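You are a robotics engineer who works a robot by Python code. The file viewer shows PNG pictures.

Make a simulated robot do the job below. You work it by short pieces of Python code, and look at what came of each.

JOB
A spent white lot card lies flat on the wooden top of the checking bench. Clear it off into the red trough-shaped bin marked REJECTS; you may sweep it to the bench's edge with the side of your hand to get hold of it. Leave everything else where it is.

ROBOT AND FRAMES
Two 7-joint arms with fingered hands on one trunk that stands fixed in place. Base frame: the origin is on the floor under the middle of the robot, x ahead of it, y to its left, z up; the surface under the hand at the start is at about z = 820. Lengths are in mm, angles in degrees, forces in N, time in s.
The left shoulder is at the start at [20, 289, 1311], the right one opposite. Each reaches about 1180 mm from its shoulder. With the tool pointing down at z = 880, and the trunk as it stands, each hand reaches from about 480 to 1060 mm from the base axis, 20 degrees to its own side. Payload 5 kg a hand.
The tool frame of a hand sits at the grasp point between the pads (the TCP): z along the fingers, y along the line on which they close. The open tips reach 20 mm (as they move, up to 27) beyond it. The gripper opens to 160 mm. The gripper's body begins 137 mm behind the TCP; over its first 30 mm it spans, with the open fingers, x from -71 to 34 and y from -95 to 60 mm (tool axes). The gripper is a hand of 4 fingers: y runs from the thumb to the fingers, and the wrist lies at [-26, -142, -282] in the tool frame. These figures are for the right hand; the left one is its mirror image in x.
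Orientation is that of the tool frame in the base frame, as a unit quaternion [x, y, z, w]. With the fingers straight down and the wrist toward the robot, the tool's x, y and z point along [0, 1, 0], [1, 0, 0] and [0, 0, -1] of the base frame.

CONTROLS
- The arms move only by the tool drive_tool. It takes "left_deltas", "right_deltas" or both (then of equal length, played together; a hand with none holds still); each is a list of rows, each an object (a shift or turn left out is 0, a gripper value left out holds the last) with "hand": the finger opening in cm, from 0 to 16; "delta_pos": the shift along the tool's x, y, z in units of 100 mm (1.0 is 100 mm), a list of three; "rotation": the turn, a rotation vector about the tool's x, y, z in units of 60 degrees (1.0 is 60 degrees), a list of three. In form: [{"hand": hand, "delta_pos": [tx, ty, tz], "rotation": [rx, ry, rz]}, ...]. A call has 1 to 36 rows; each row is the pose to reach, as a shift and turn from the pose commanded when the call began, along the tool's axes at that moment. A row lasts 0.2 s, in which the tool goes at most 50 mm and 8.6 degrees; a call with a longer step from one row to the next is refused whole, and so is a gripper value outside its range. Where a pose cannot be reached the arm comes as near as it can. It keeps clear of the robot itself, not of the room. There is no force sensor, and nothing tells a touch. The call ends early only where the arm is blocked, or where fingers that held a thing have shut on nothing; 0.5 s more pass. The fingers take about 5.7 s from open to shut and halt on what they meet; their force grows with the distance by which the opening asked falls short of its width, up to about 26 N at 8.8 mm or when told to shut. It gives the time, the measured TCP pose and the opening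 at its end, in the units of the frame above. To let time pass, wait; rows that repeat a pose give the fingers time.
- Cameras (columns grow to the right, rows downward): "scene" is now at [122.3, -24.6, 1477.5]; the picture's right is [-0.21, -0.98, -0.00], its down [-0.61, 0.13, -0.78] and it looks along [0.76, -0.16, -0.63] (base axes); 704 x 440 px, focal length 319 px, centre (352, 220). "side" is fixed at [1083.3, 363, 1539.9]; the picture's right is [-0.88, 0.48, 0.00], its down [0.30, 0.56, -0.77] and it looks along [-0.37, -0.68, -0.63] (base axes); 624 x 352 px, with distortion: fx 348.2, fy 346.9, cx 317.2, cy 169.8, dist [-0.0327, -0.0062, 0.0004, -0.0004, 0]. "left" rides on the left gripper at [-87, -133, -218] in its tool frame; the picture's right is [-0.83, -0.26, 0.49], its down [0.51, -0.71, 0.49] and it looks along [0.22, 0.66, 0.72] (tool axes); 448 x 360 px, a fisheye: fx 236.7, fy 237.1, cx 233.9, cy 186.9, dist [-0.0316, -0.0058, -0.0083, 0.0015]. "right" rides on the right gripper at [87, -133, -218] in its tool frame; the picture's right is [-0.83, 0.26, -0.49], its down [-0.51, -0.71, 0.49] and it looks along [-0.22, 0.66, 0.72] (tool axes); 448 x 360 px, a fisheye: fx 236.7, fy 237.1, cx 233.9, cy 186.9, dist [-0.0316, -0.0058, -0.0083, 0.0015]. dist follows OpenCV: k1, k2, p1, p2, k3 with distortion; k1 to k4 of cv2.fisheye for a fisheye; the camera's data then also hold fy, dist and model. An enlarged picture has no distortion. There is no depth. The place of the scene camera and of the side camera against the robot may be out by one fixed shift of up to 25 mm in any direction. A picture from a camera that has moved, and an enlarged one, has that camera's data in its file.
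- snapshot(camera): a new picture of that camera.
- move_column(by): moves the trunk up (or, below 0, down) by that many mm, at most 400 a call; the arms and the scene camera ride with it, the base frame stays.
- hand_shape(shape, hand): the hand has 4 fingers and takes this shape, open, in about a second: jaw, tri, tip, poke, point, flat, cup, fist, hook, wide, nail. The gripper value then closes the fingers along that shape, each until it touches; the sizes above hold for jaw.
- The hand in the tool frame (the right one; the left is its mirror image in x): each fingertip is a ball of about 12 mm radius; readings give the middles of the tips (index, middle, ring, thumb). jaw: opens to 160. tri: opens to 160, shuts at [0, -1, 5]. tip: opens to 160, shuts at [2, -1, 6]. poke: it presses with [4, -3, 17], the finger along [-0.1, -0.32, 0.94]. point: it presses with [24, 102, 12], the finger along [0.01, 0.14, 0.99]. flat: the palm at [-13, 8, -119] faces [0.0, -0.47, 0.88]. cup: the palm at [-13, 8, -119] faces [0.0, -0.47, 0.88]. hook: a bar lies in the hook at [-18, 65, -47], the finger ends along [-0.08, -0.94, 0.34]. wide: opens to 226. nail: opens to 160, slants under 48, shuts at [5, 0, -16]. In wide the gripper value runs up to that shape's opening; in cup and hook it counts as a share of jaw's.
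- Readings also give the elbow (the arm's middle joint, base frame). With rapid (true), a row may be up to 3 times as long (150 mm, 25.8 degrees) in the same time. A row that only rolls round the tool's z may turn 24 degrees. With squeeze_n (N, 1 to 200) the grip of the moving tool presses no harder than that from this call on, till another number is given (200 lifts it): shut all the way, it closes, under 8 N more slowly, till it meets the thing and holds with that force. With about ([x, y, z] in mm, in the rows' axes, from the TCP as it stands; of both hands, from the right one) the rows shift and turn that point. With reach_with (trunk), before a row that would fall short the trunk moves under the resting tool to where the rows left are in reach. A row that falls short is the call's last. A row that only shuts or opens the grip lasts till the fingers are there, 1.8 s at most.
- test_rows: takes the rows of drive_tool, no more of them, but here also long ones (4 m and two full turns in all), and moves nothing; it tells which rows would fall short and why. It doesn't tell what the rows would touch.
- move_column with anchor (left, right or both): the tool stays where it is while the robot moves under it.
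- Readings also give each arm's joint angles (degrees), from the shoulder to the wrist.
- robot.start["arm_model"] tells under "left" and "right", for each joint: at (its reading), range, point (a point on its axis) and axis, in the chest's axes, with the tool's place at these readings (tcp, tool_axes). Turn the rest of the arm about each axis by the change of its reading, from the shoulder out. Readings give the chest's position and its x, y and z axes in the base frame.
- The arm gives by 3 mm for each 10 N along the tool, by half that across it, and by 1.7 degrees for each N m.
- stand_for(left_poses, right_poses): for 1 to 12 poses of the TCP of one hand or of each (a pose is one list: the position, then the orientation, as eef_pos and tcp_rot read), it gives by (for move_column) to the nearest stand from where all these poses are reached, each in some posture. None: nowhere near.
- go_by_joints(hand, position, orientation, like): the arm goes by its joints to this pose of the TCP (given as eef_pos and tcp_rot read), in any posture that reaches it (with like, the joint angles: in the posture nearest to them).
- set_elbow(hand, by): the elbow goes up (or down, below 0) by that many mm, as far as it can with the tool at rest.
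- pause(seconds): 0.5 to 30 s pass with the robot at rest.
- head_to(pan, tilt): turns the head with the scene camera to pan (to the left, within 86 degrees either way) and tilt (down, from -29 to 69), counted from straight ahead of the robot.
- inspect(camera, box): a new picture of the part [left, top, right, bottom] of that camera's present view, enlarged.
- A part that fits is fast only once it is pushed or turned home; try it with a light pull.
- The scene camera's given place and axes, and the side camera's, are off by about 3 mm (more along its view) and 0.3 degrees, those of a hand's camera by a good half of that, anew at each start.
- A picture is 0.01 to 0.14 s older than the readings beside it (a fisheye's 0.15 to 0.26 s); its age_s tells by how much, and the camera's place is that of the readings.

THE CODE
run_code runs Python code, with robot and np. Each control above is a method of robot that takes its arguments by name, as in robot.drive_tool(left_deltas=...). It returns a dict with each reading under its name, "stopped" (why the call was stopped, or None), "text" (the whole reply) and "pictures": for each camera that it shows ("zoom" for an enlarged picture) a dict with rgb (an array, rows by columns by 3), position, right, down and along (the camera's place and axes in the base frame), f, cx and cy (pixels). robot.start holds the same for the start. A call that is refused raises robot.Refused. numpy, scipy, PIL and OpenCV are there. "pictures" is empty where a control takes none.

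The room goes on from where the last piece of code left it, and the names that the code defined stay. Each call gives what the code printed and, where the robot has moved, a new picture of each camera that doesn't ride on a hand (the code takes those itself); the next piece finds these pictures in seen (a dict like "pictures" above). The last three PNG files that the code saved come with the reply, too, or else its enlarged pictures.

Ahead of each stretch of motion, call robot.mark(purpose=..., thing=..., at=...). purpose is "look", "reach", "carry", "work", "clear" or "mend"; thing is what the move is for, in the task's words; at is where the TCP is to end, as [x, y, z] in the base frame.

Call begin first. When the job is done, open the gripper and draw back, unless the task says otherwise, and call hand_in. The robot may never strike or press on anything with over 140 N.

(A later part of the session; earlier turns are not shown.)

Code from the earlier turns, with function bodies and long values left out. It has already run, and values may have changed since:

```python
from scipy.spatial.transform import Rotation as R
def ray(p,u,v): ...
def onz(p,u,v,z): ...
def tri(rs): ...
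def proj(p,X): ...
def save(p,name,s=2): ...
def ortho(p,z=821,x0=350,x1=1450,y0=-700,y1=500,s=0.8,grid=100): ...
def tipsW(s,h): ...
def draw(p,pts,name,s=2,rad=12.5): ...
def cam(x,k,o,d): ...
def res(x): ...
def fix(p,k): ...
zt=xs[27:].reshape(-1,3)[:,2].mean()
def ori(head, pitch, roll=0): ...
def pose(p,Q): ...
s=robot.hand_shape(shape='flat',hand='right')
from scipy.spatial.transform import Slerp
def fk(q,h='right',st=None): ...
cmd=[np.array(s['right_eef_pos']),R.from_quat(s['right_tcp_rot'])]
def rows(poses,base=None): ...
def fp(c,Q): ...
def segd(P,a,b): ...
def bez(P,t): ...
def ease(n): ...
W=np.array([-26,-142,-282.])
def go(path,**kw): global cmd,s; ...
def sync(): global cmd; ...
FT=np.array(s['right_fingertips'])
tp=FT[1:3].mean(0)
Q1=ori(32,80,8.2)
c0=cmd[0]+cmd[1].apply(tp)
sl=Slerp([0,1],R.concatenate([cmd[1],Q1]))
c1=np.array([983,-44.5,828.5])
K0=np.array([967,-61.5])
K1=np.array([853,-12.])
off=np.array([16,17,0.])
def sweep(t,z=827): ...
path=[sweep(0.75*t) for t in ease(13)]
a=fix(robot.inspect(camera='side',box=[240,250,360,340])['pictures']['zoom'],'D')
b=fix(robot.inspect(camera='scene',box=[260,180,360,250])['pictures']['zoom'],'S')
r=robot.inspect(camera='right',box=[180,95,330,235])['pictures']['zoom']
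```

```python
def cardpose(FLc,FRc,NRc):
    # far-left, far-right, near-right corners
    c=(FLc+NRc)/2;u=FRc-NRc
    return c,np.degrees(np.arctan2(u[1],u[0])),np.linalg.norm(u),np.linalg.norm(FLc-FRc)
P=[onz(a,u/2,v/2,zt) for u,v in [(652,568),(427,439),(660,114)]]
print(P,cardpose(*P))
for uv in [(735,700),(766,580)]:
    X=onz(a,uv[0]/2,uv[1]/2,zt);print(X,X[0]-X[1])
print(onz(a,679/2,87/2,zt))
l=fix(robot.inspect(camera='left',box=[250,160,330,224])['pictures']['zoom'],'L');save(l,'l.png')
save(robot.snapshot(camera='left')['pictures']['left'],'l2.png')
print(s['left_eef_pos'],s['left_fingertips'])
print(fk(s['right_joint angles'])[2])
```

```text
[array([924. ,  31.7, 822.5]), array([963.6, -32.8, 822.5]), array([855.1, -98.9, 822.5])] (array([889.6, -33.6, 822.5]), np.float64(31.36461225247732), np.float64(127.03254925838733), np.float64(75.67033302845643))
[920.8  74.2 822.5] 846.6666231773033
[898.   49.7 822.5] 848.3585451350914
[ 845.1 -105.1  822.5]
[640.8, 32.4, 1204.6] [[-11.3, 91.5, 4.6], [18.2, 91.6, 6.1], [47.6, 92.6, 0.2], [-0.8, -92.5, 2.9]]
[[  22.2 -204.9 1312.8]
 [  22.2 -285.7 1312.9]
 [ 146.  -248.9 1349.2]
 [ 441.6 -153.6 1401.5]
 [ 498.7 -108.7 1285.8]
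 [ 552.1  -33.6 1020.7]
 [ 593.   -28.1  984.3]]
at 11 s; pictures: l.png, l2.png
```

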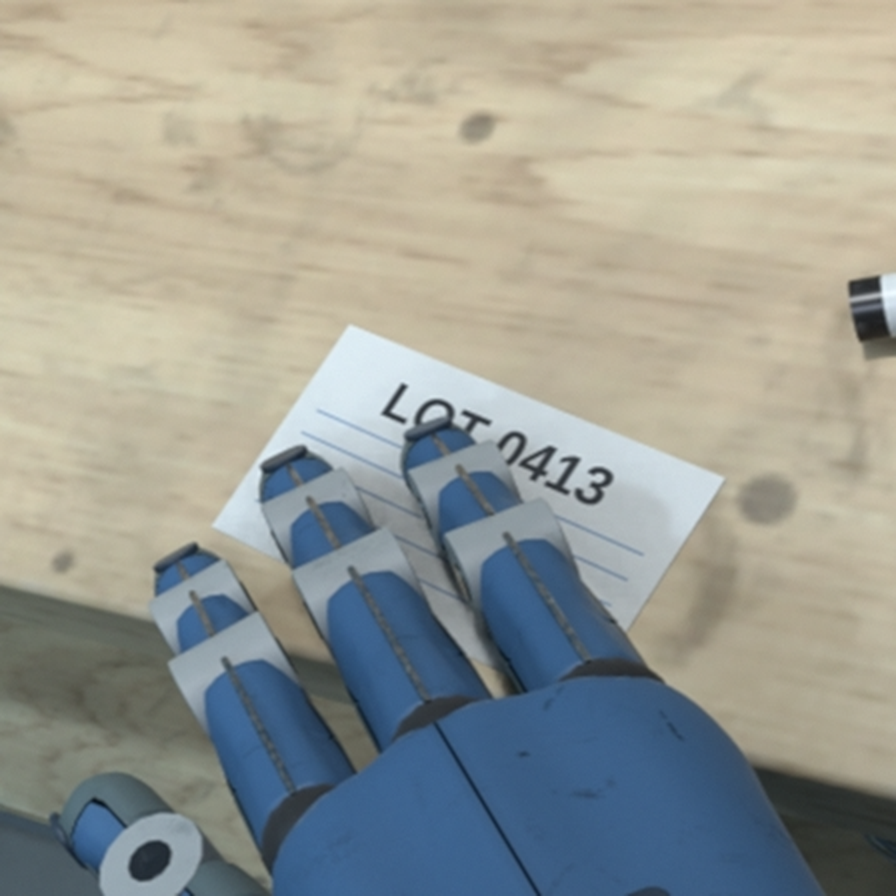

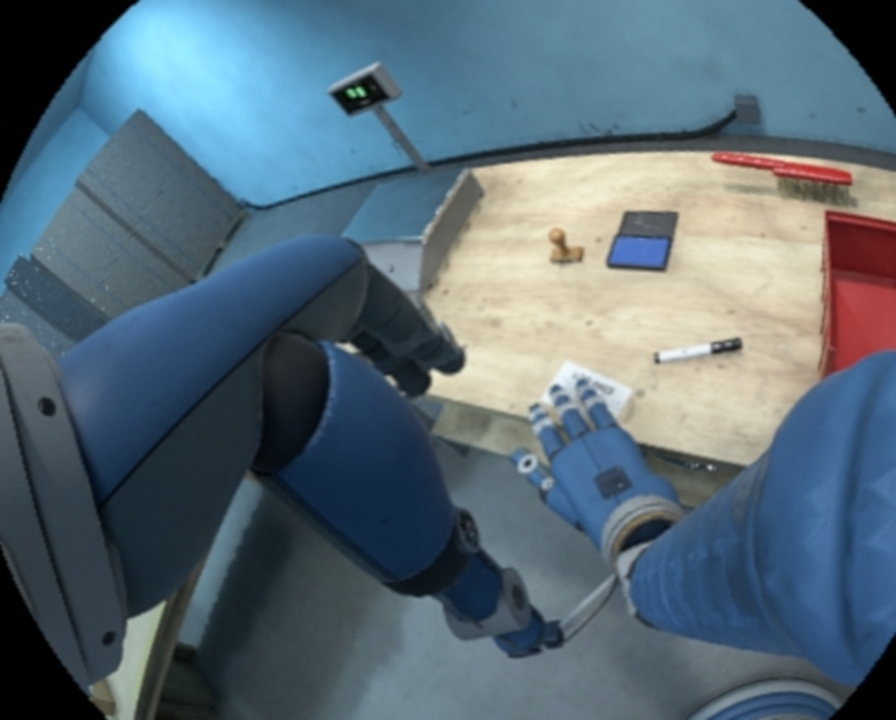

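```python
cc=cmd[0]+cmd[1].apply(tp);Ka=np.array([889.6,-33.6]);Kb=np.array([815,-49.5]);off2=np.array([cc[0]-Ka[0],cc[1]-Ka[1],0])
def sweep2(t):
    k=Ka+(Kb-Ka)*t;Z=R.from_euler('z',-17*t,degrees=True)
    return fp(np.array([k[0],k[1],825.6])+Z.apply(off2),Z*ori(0.5,80,11.7))
path=[sweep2(0.01)]+[sweep2(t) for t in ease(10)]
t=robot.test_rows(right_deltas=rows(path));print(t['text'],path[-1][0]+path[-1][1].apply(W))
if t['text'].startswith('every'):
    robot.mark(purpose='work',thing='lot card',at=path[-1][0].tolist())
    go(path);print(np.array(s['right_fingertips'])-FT)
    a=fix(robot.inspect(camera='side',box=[260,240,380,330])['pictures']['zoom'],'D');save(a,'a.png')
    l=fix(robot.inspect(camera='left',box=[255,175,335,239])['pictures']['zoom'],'L');save(l,'l.png')
    print(s['left_eef_pos'])
```

```text
every row is in reach
right fingertips at the last pose, as now bent (base frame): [[840.0, 18.0, 840.0], [848.0, -24.0, 829.0], [822.0, -56.0, 825.0], [785.0, 75.0, 873.0]] [ 497.    32.2 1014.4]
stopped None t 14.1 pos [699.9, 52.3, 775.4] err [0.  0.2 3.5] [-0.89, -0.9, 0.45]
w 153.7 tips [[21.1, 153.4, -39.3], [-18.7, 169.1, -31.2], [-56.8, 156.1, -38.0], [66.2, 89.7, -75.1]]
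[[839.5  20.6 846.4]
 [845.4 -20.7 833.9]
 [821.5 -53.6 830.6]
 [783.6  77.9 877.4]]
q [101.1, -10.5, 33.1, 93.9, 43.1, 59.4, -22.4] elbow [453.4, -190.7, 1365.3] chest [9.0, 0.8, 1309.7]
[[ 0.   0.   0. ]
 [-0.1  0.9  0.1]
 [-0.2 -0.4  0.7]
 [ 0.   0.   0. ]]
[640.5, 32.5, 1204.4]
at 14 s; pictures: scene, side, a.png, l.png
```

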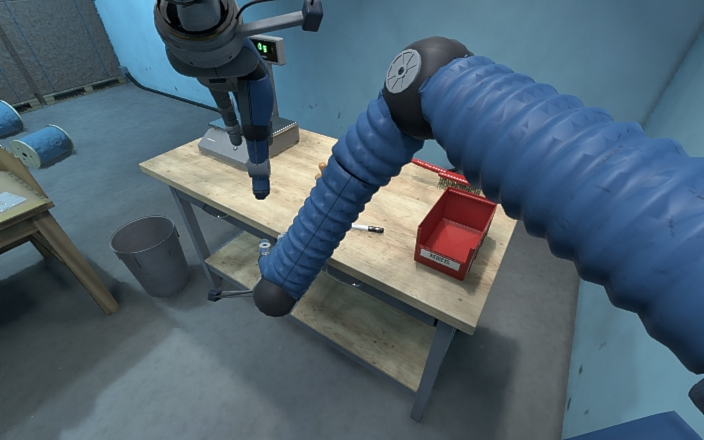

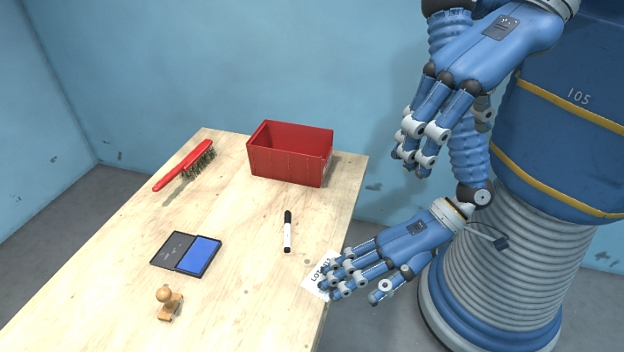

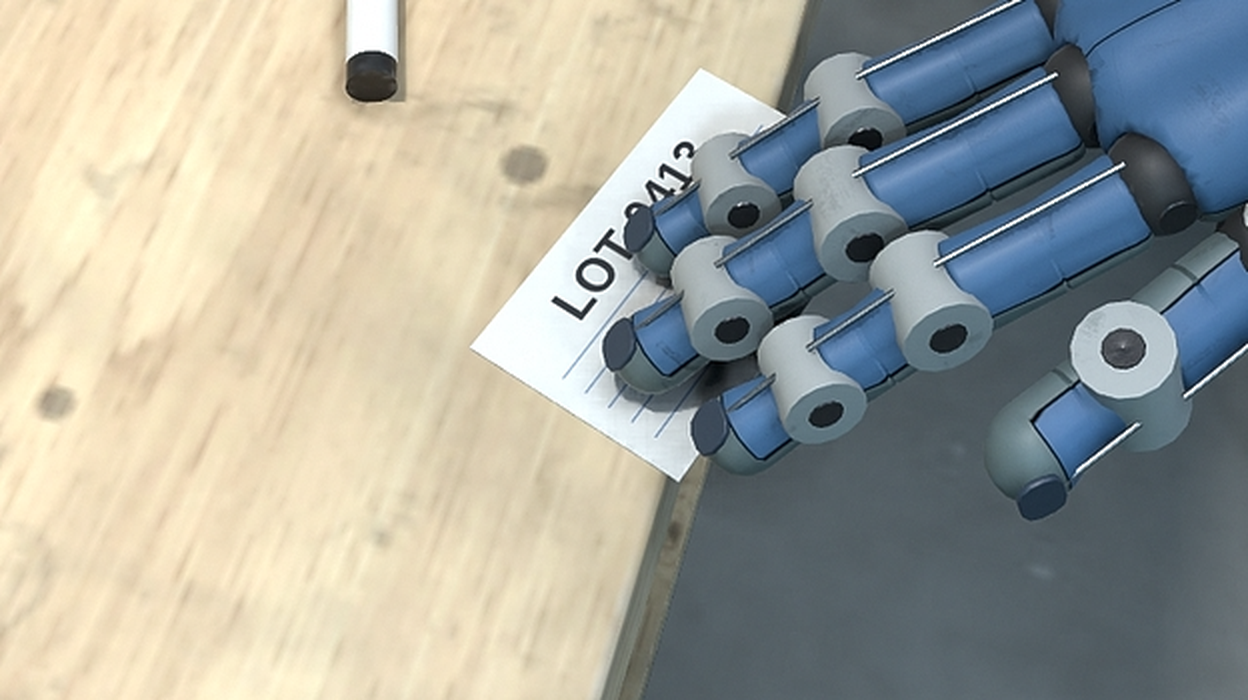

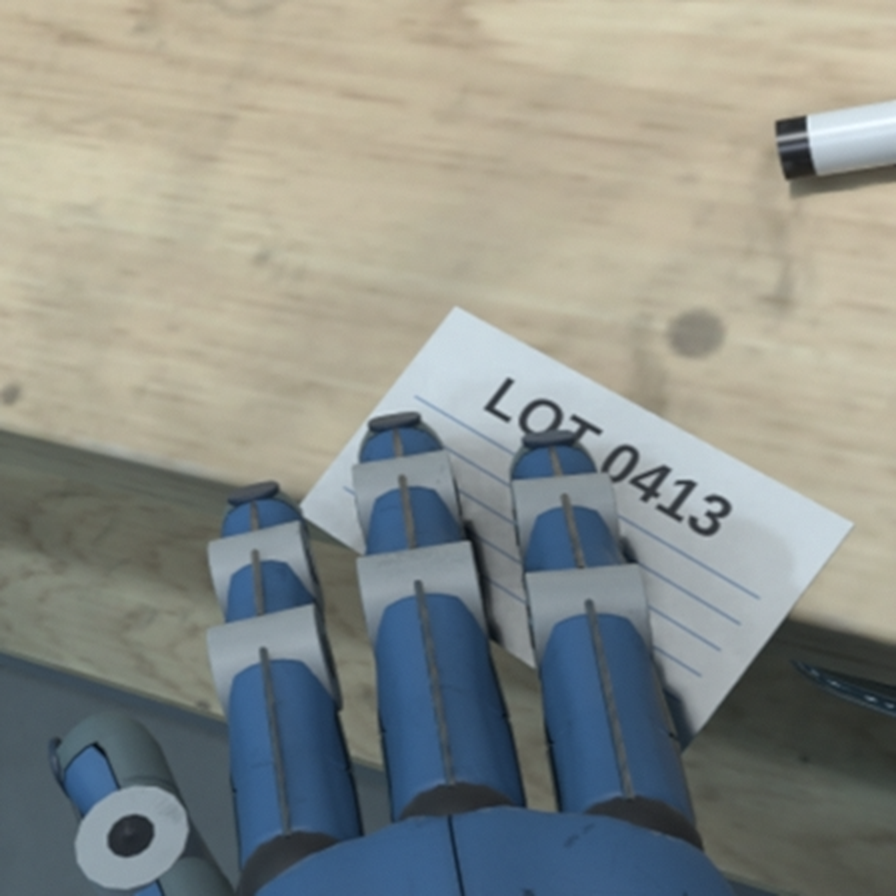

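```python
P=[onz(a,u/2,v/2,zt) for u,v in [(679,482),(470,348),(701,68)]]
print(P,cardpose(*P))
for uv in [(602,700),(655,520),(810,0)]:
    X=onz(a,uv[0]/2,uv[1]/2,zt);print(X,X[0]-X[1])
P2=[onz(l,u/2,v/2,zt) for u,v in [(296,513),(456,306),(854,524)]]
print(P2,cardpose(*P2),onz(l,697/2,333/2,zt))
for uv in [(0,428),(220,477),(896,642)]:
    X=onz(l,uv[0]/2,uv[1]/2,zt);print(X,X[0]-X[1])
```

```text
[array([855.9,  13.4, 822.5]), array([889.7, -54.4, 822.5]), array([ 776.1, -111.1,  822.5])] (array([816. , -48.8, 822.5]), np.float64(26.53415036704765), np.float64(127.01316775234497), np.float64(75.733649145947))
[905.7  58.4 822.5] 847.3093997918938
[867.7  20.3 822.5] 847.4672854217772
[ 729.1 -118.   822.5] 847.1689334420927
[array([854.2,  14.4, 822.5]), array([888.6, -53.4, 822.5]), array([ 775.7, -109.7,  822.5])] (array([815. , -47.6, 822.5]), np.float64(26.487267516057035), np.float64(126.12320987031242), np.float64(76.0940056274843)) [ 844.1 -104.4  822.5]
[930.4  85.  822.5] 845.3806663203807
[876.6  29.5 822.5] 847.0993916201891
[ 744.1 -102.   822.5] 846.1219797116731
at 14 s; pictures: none, as the robot has not moved
```

```python
KC=np.array([815.5,-48.2,820]);gam=26.5
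def cardpt(u,v):return KC+R.from_euler('z',gam,degrees=True).apply([u,v,0])
G=cardpt(-47,19);print(G)
for hd in (5,12):
  for pt in (6,12,18):
    Qg=ori(hd,pt)
    seq=[([700,0,838],ori(-4,60,5)),(G+[0,0,6]-45*ori(hd,0).apply([0,0,1]),Qg),(G+[0,0,6],Qg),(G+[-10,0,60],Qg),([720,-180,1040],ori(-15,25)),([690,-380,1060],ori(-45,35)),([700,-430,930],ori(-55,60))]
    print(hd,pt,robot.test_rows(right_deltas=rows(seq))['text'].split('right fingertips')[0])
```

```text
[765.  -52.2 820. ]
5 6 every row is in reach

5 12 every row is in reach

5 18 every row is in reach

12 6 every row is in reach

12 12 every row is in reach

12 18 every row is in reach
at 14 s; pictures: scene, side
```

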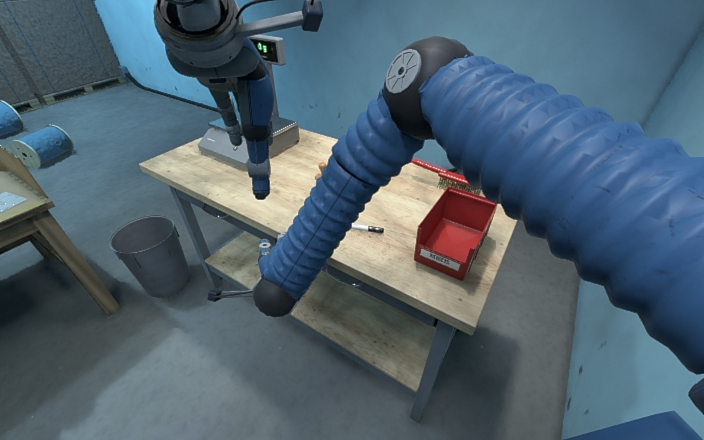

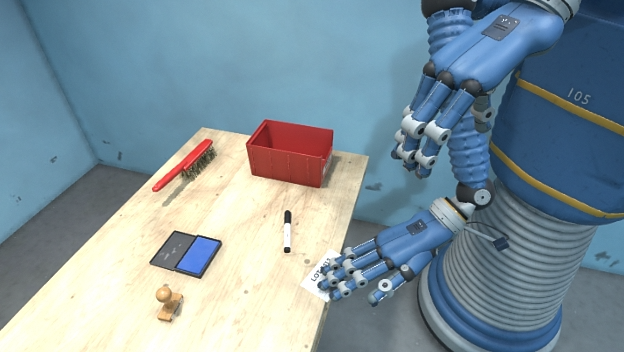

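```python
p0=cmd[0].copy();Q0=cmd[1];Qe=ori(-4,58,5);pe=np.array([700,5,836.])
sl=Slerp([0,1],R.concatenate([Q0,Qe]))
path=[(p0+[0,0,4],Q0),(p0+[0,0,11],Q0),(p0+[0,0,20],Q0)]+[(bez([p0+[0,0,20],p0+[0,-8,55],pe],t),sl(t)) for t in (0.15,0.38,0.63,0.85,1)]
robot.mark(purpose='reach',thing='lot card',at=pe.tolist())
go(path)
s=robot.hand_shape(shape='tri',hand='right');print(s['right_fingertips'],s['right_gripper_width'],s['right_eef_pos'])
a=fix(robot.inspect(camera='side',box=[260,220,380,310])['pictures']['zoom'],'D');save(a,'a.png')
l=fix(robot.inspect(camera='left',box=[255,175,335,239])['pictures']['zoom'],'L');save(l,'l.png')
r=robot.inspect(camera='right',box=[160,140,320,300])['pictures']['zoom'];draw(r,[cardpt(u,v) for u in(-63.5,63.5) for v in (-38,38)],'r.png',2,1)
```

```text
stopped None t 17.0 pos [701.1, 3.7, 836.3] err [ 1.1 -1.3  0.3] [-0.13, 0.02, 0.25]
w 153.7 tips [[21.1, 153.4, -39.3], [-18.7, 169.1, -31.2], [-56.8, 156.1, -38.0], [66.2, 89.7, -75.1]]
[[810.9   7.8 952.3]
 [825.9 -33.  950.3]
 [808.8 -69.9 946. ]
 [741.   57.7 952.7]]
q [103.1, -11.1, 27.4, 106.0, 25.5, 80.6, -17.1] elbow [451.3, -186.3, 1378.5] chest [9.0, 0.5, 1310.2]
[[16.3, 96.9, 3.2], [-15.9, 94.7, 6.2], [-45.5, -9.5, -83.8], [13.1, -84.0, 6.6]] 153.8 [700.7, 3.4, 836.6]
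at 19 s; pictures: scene, side, a.png, l.png, r.png
```

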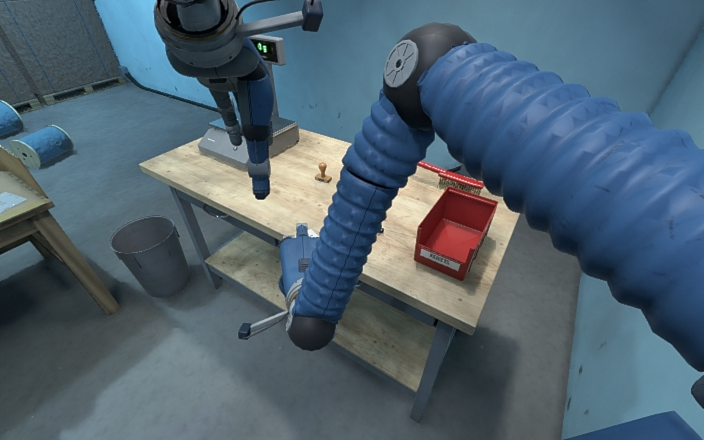

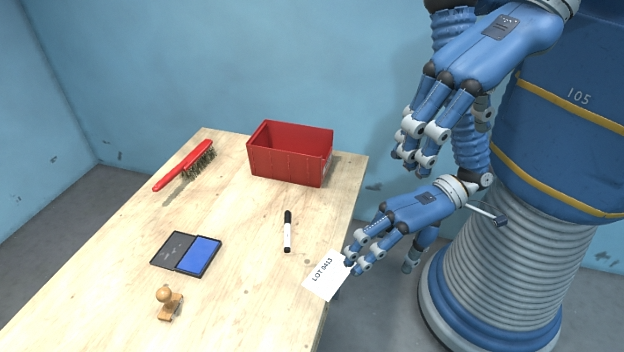

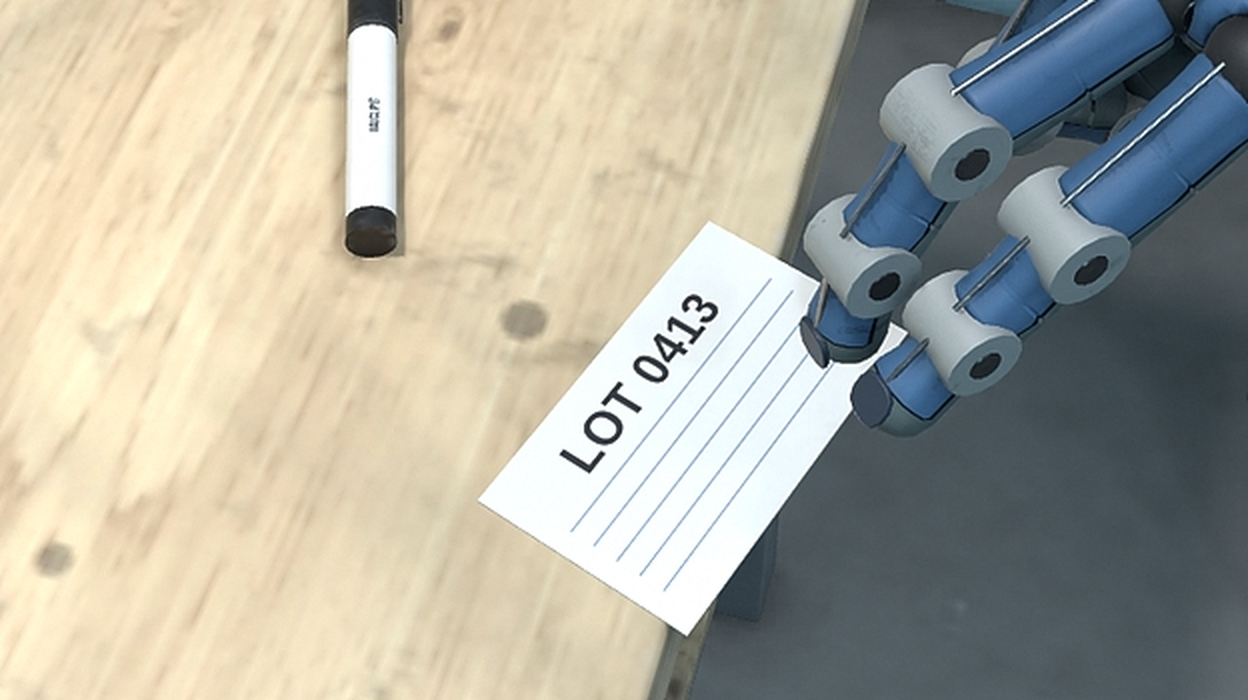

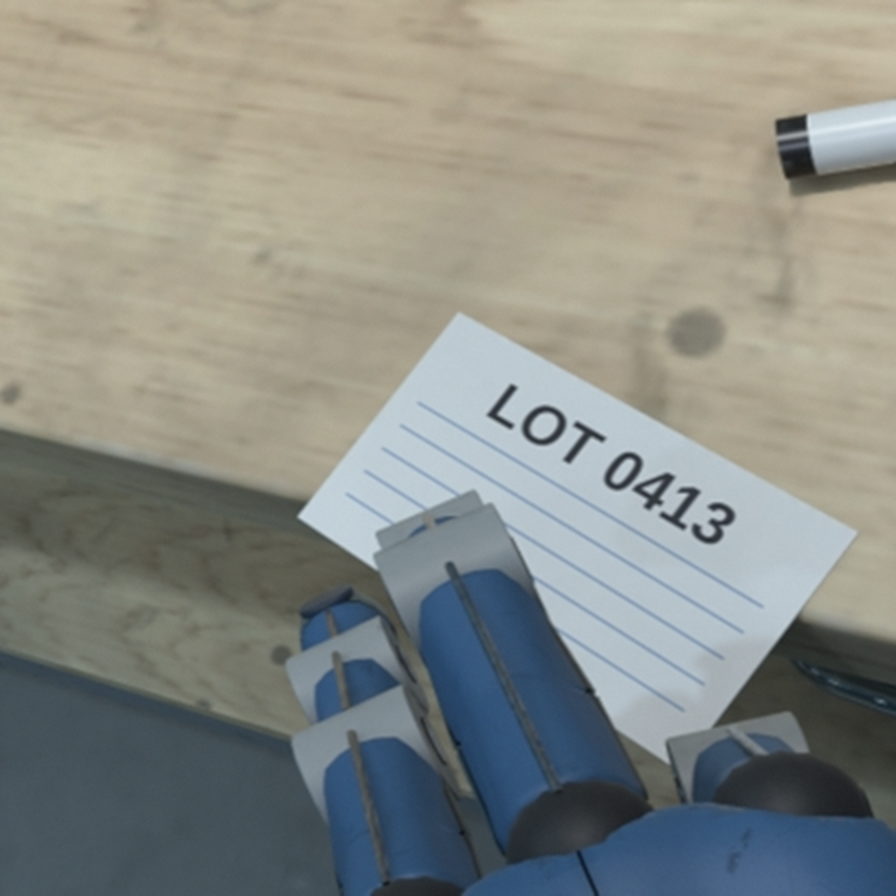

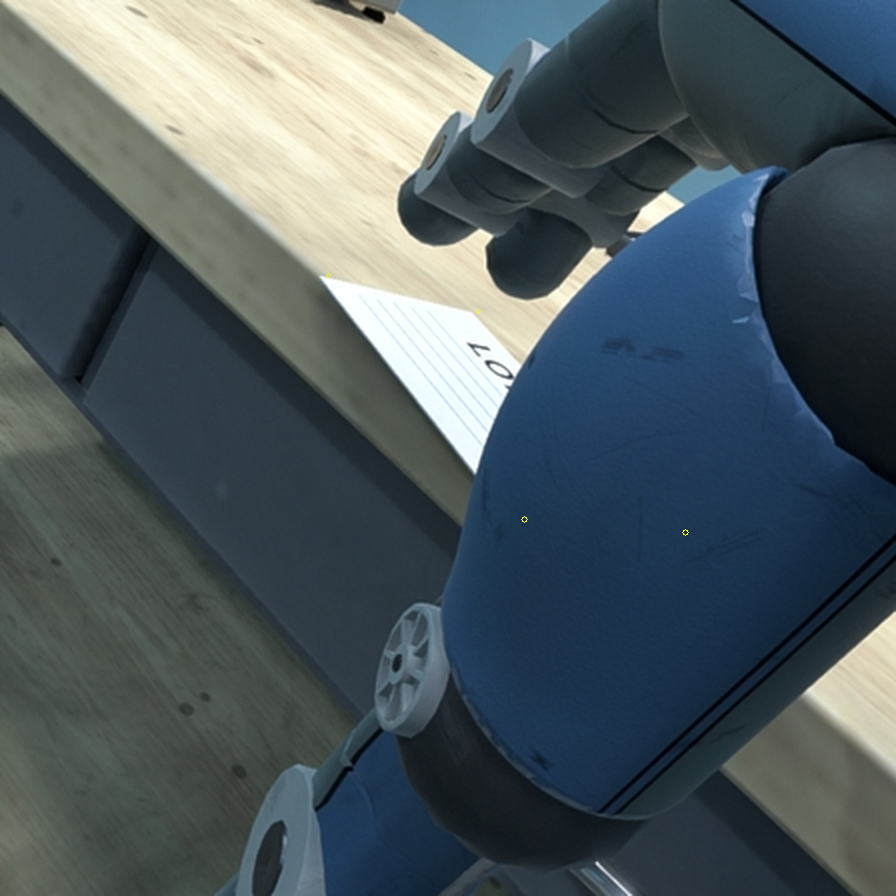

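```python
P=[onz(a,u/2,v/2,zt) for u,v in [(687,636),(477,500),(711,221)]];print(P,cardpose(*P))
P2=[onz(l,u/2,v/2,zt) for u,v in [(297,517),(458,311),(859,534)]];print(cardpose(*P2))
print(proj(r,[p-[0,0,2.5] for p in P])*2, 'seen (319,276),(472,312)')
print(tri([ray(r,319/2,276/2),ray(a,687/2,636/2)]),tri([ray(r,472/2,312/2),ray(a,477/2,500/2)]))
KC=np.array([813.3,-48.6,820.]);gam=26.1
G=cardpt(-46,17);print(G,(846-(G[0]-G[1]))/2**.5)
Qg=ori(3,12);hd=ori(3,0).apply([0,0,1])
pg=G-5*hd+[0,0,5];pre=pg-32*hd
p0=cmd[0].copy();sl=Slerp([0,1],R.concatenate([cmd[1],Qg]))
n=16
path=[(bez([p0,[700,-45,830],pre],t),sl(t),5.0) for t in ease(n)]
t=robot.test_rows(right_deltas=rows(path+[(pg,Qg)]));print(t['text'])
if t['text'].startswith('every'):
    robot.mark(purpose='reach',thing='lot card',at=pg.tolist())
    go(path)
    a=fix(robot.inspect(camera='side',box=[280,220,400,310])['pictures']['zoom'],'D');draw(a,tipsW(s,'right'),'a.png')
    l=fix(robot.inspect(camera='left',box=[265,185,345,249])['pictures']['zoom'],'L');draw(l,tipsW(s,'right'),'l.png')
    r=robot.inspect(camera='right',box=[180,160,340,320])['pictures']['zoom'];draw(r,[cardpt(u,v) for u in(-63.5,63.5) for v in (-38,38)],'r.png',2,1)
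```

```text
[array([853.6,  13.7, 822.5]), array([887.1, -54.6, 822.5]), array([ 772.9, -110.4,  822.5])] (array([813.2, -48.3, 822.5]), np.float64(26.024600721928447), np.float64(127.13478984697211), np.float64(76.0928328794618))
(array([813.2, -47.5, 822.5]), np.float64(26.211581482515765), np.float64(127.1321427795737), np.float64(75.9052476712826))
[[329.1 277.3]
 [480.4 314.2]
 [687.  536.8]] seen (319,276),(472,312)
(array([853.2,  15.1, 820. ]), [np.float64(2.335487060959003), np.float64(2.33548706095903)]) (array([887.2, -53.2, 820.4]), [np.float64(2.294194148396096), np.float64(2.294194148396228)])
[764.5 -53.6 820. ] 19.740654516317075
every row is in reach
right fingertips at the last pose, as now bent (base frame): [[783.0, -38.0, 914.0], [786.0, -69.0, 915.0], [676.0, -104.0, 833.0], [744.0, -55.0, 734.0]]
stopped None t 28.3 pos [727.5, -56.9, 826.6] err [-0.1 -1.4  1.6] [-0.02, -0.05, 0.11]
w 49.4 tips [[14.3, 36.9, 6.3], [-15.1, 37.0, 6.1], [-44.6, -10.8, -87.2], [-0.6, -38.4, 5.2]]
[[ 740.5  -41.9  861.4]
 [ 741.9  -71.2  861.5]
 [ 642.5 -106.2  834.1]
 [ 724.7  -57.7  788. ]]
q [48.3, 19.5, 69.2, 77.5, -67.8, 94.7, -51.5] elbow [334.4, -404.9, 1014.5] chest [8.8, -0.2, 1310.2]
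at 28 s; pictures: scene, side, a.png, l.png, r.png
```

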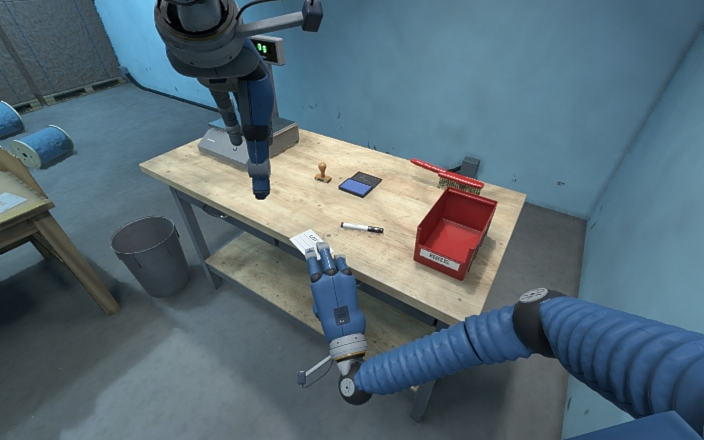

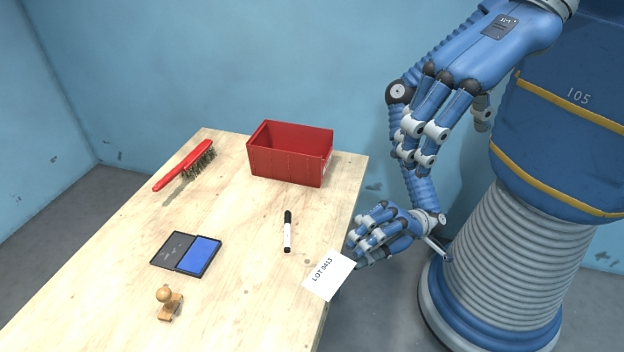

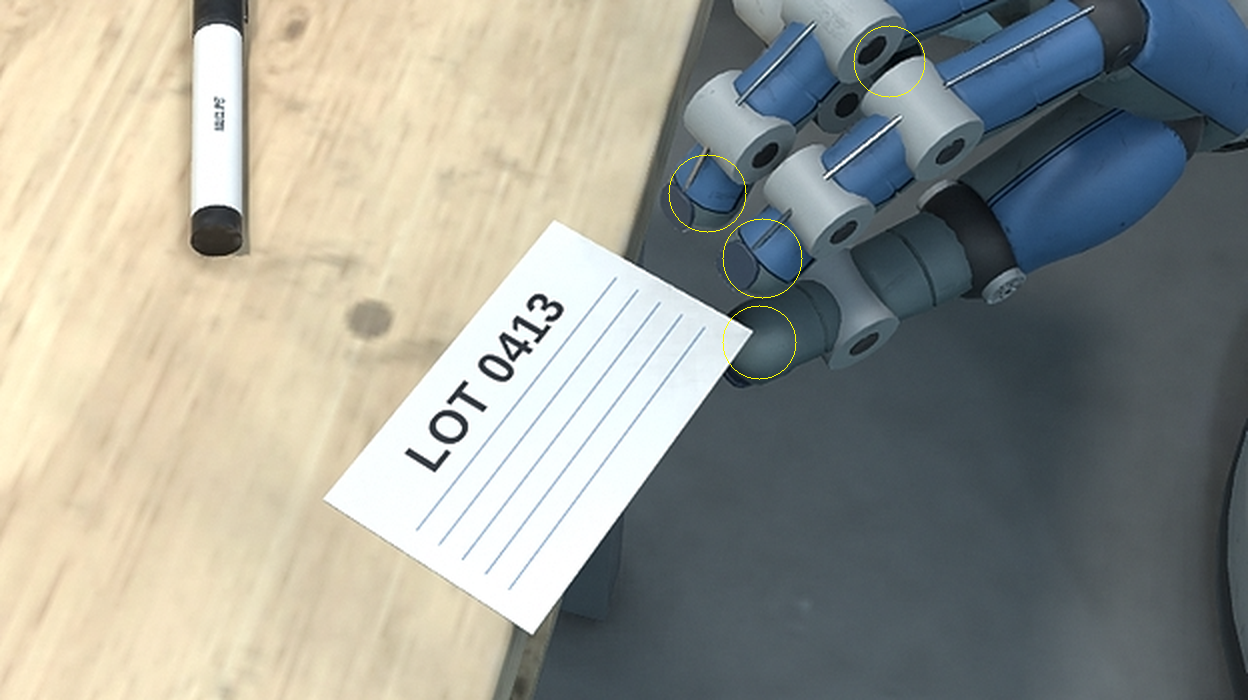

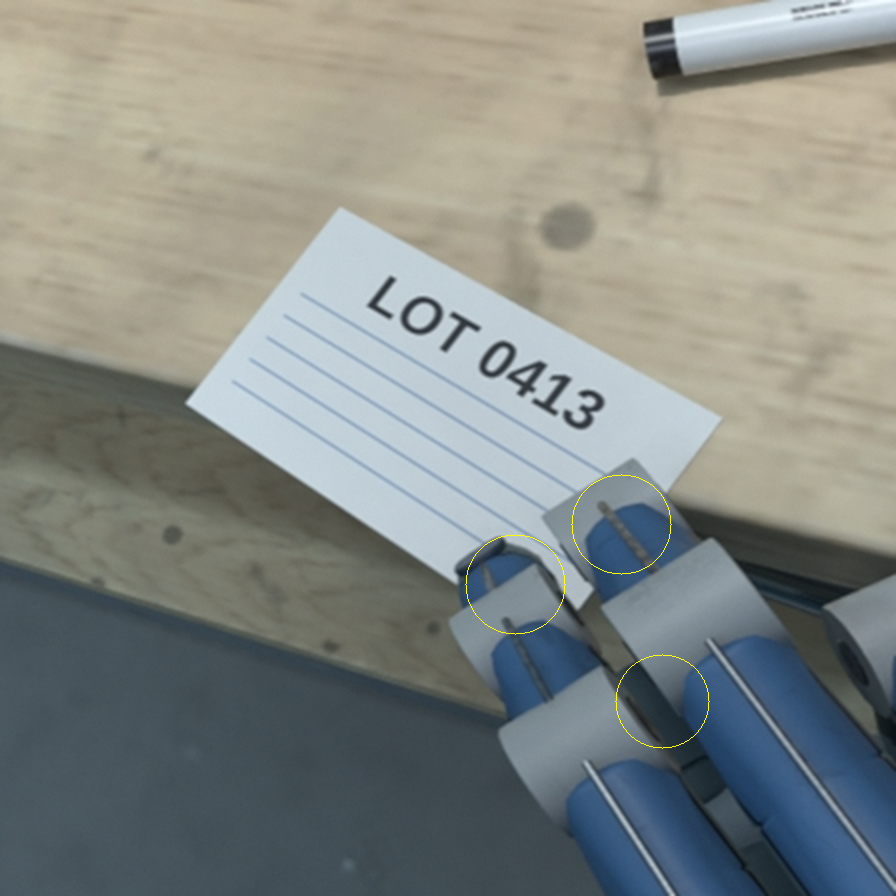

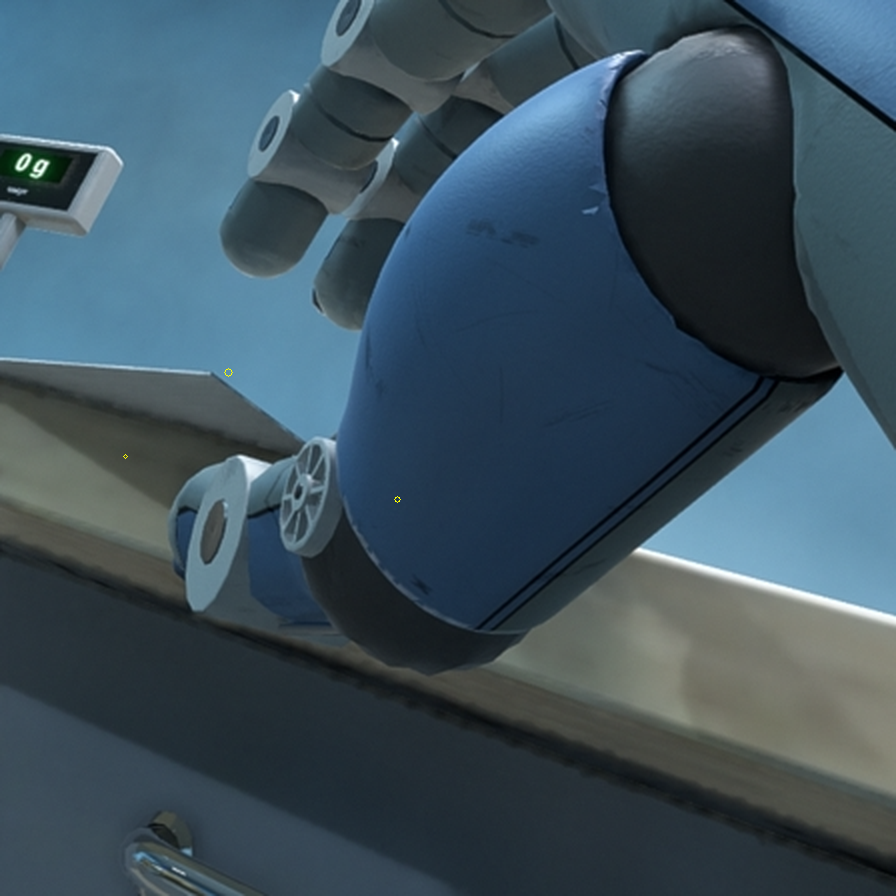

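```python
TW=tipsW(s,'right')
print(proj(r,TW)*2,'index seen (265,232)')
print('corner',tri([ray(r,211/2,372/2),ray(a,753/2,329/2),ray(l,579/2,611/2)]),cardpt(-63.5,38),onz(a,753/2,329/2,zt),onz(l,579/2,611/2,zt))
print('index',tri([ray(r,265/2,232/2),ray(a,755/2,262/2),ray(l,506/2,592/2)]),TW[0])
print('thumb',tri([ray(r,222/2,517/2),ray(a,756/2,343/2)]),TW[3])
draw(r,TW,'r.png')
```

```text
[[284.2 231.7]
 [374.4 283.3]
 [718.8 367.7]
 [254.2 519.7]] index seen (265,232)
corner (array([741.9, -45. , 820.5]), [np.float64(6.0384081217154115), np.float64(3.2738550044366246), np.float64(6.747183515967501)]) [739.6 -42.4 820. ] [739.4 -43.4 822.5] [742.7 -51.6 822.5]
index (array([742.1, -39.6, 860. ]), [np.float64(2.112538256494592), np.float64(2.774318024382485), np.float64(1.7014643312845343)]) [740.5 -41.9 861.4]
thumb (array([727.7, -54.1, 788.1]), [np.float64(3.309288170390528), np.float64(3.309288170390584)]) [724.7 -57.7 788. ]
at 28 s; pictures: r.png
```

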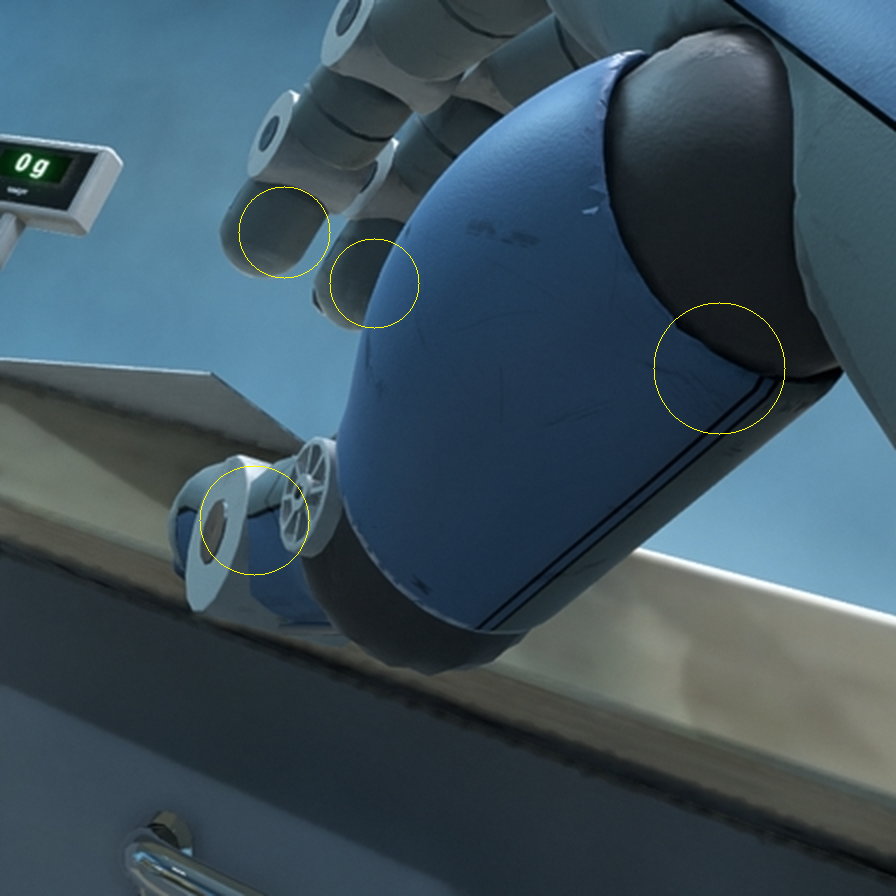

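```python
sync()
G=cardpt(-47,18.3);Qg=ori(3,8)
pg=G-5.5*hd+[0,0,7];print(pg)
p0=cmd[0].copy();sl=Slerp([0,1],R.concatenate([cmd[1],Qg]))
path=[(bez([p0,pg],t),sl(t),h) for t,h in zip(ease(5),(4.6,4.2,3.8,3.3,2.8))]+[(pg,Qg,0)]
robot.mark(purpose='reach',thing='lot card',at=pg.tolist())
go(path,squeeze_n=10)
def looks():
    global a,l,r
    a=fix(robot.inspect(camera='side',box=[280,220,400,310])['pictures']['zoom'],'D');save(a,'a.png')
    l=fix(robot.inspect(camera='left',box=[265,185,345,249])['pictures']['zoom'],'L');save(l,'l.png')
    r=robot.inspect(camera='right',box=[150,170,310,330])['pictures']['zoom'];save(r,'r.png')
looks()
```

```text
[757.5 -53.1 827. ]
stopped None t 31.5 pos [759.0, -52.8, 826.6] err [ 1.5  0.3 -0.4] [-0.03, 0.03, -0.13]
w 0.0 tips [[14.8, 10.1, 6.0], [-15.8, 9.4, 5.1], [-45.0, -10.6, -91.2], [-0.1, -14.1, 3.4]]
[[ 765.6  -37.6  835.8]
 [ 766.1  -68.3  835.2]
 [ 669.6 -102.3  828.9]
 [ 760.4  -52.8  812.2]]
q [48.2, 15.3, 69.2, 67.7, -68.9, 94.9, -46.4] elbow [338.3, -377.9, 1006.9] chest [9.0, -0.0, 1310.2]
at 31 s; pictures: scene, side, a.png, l.png, r.png
```

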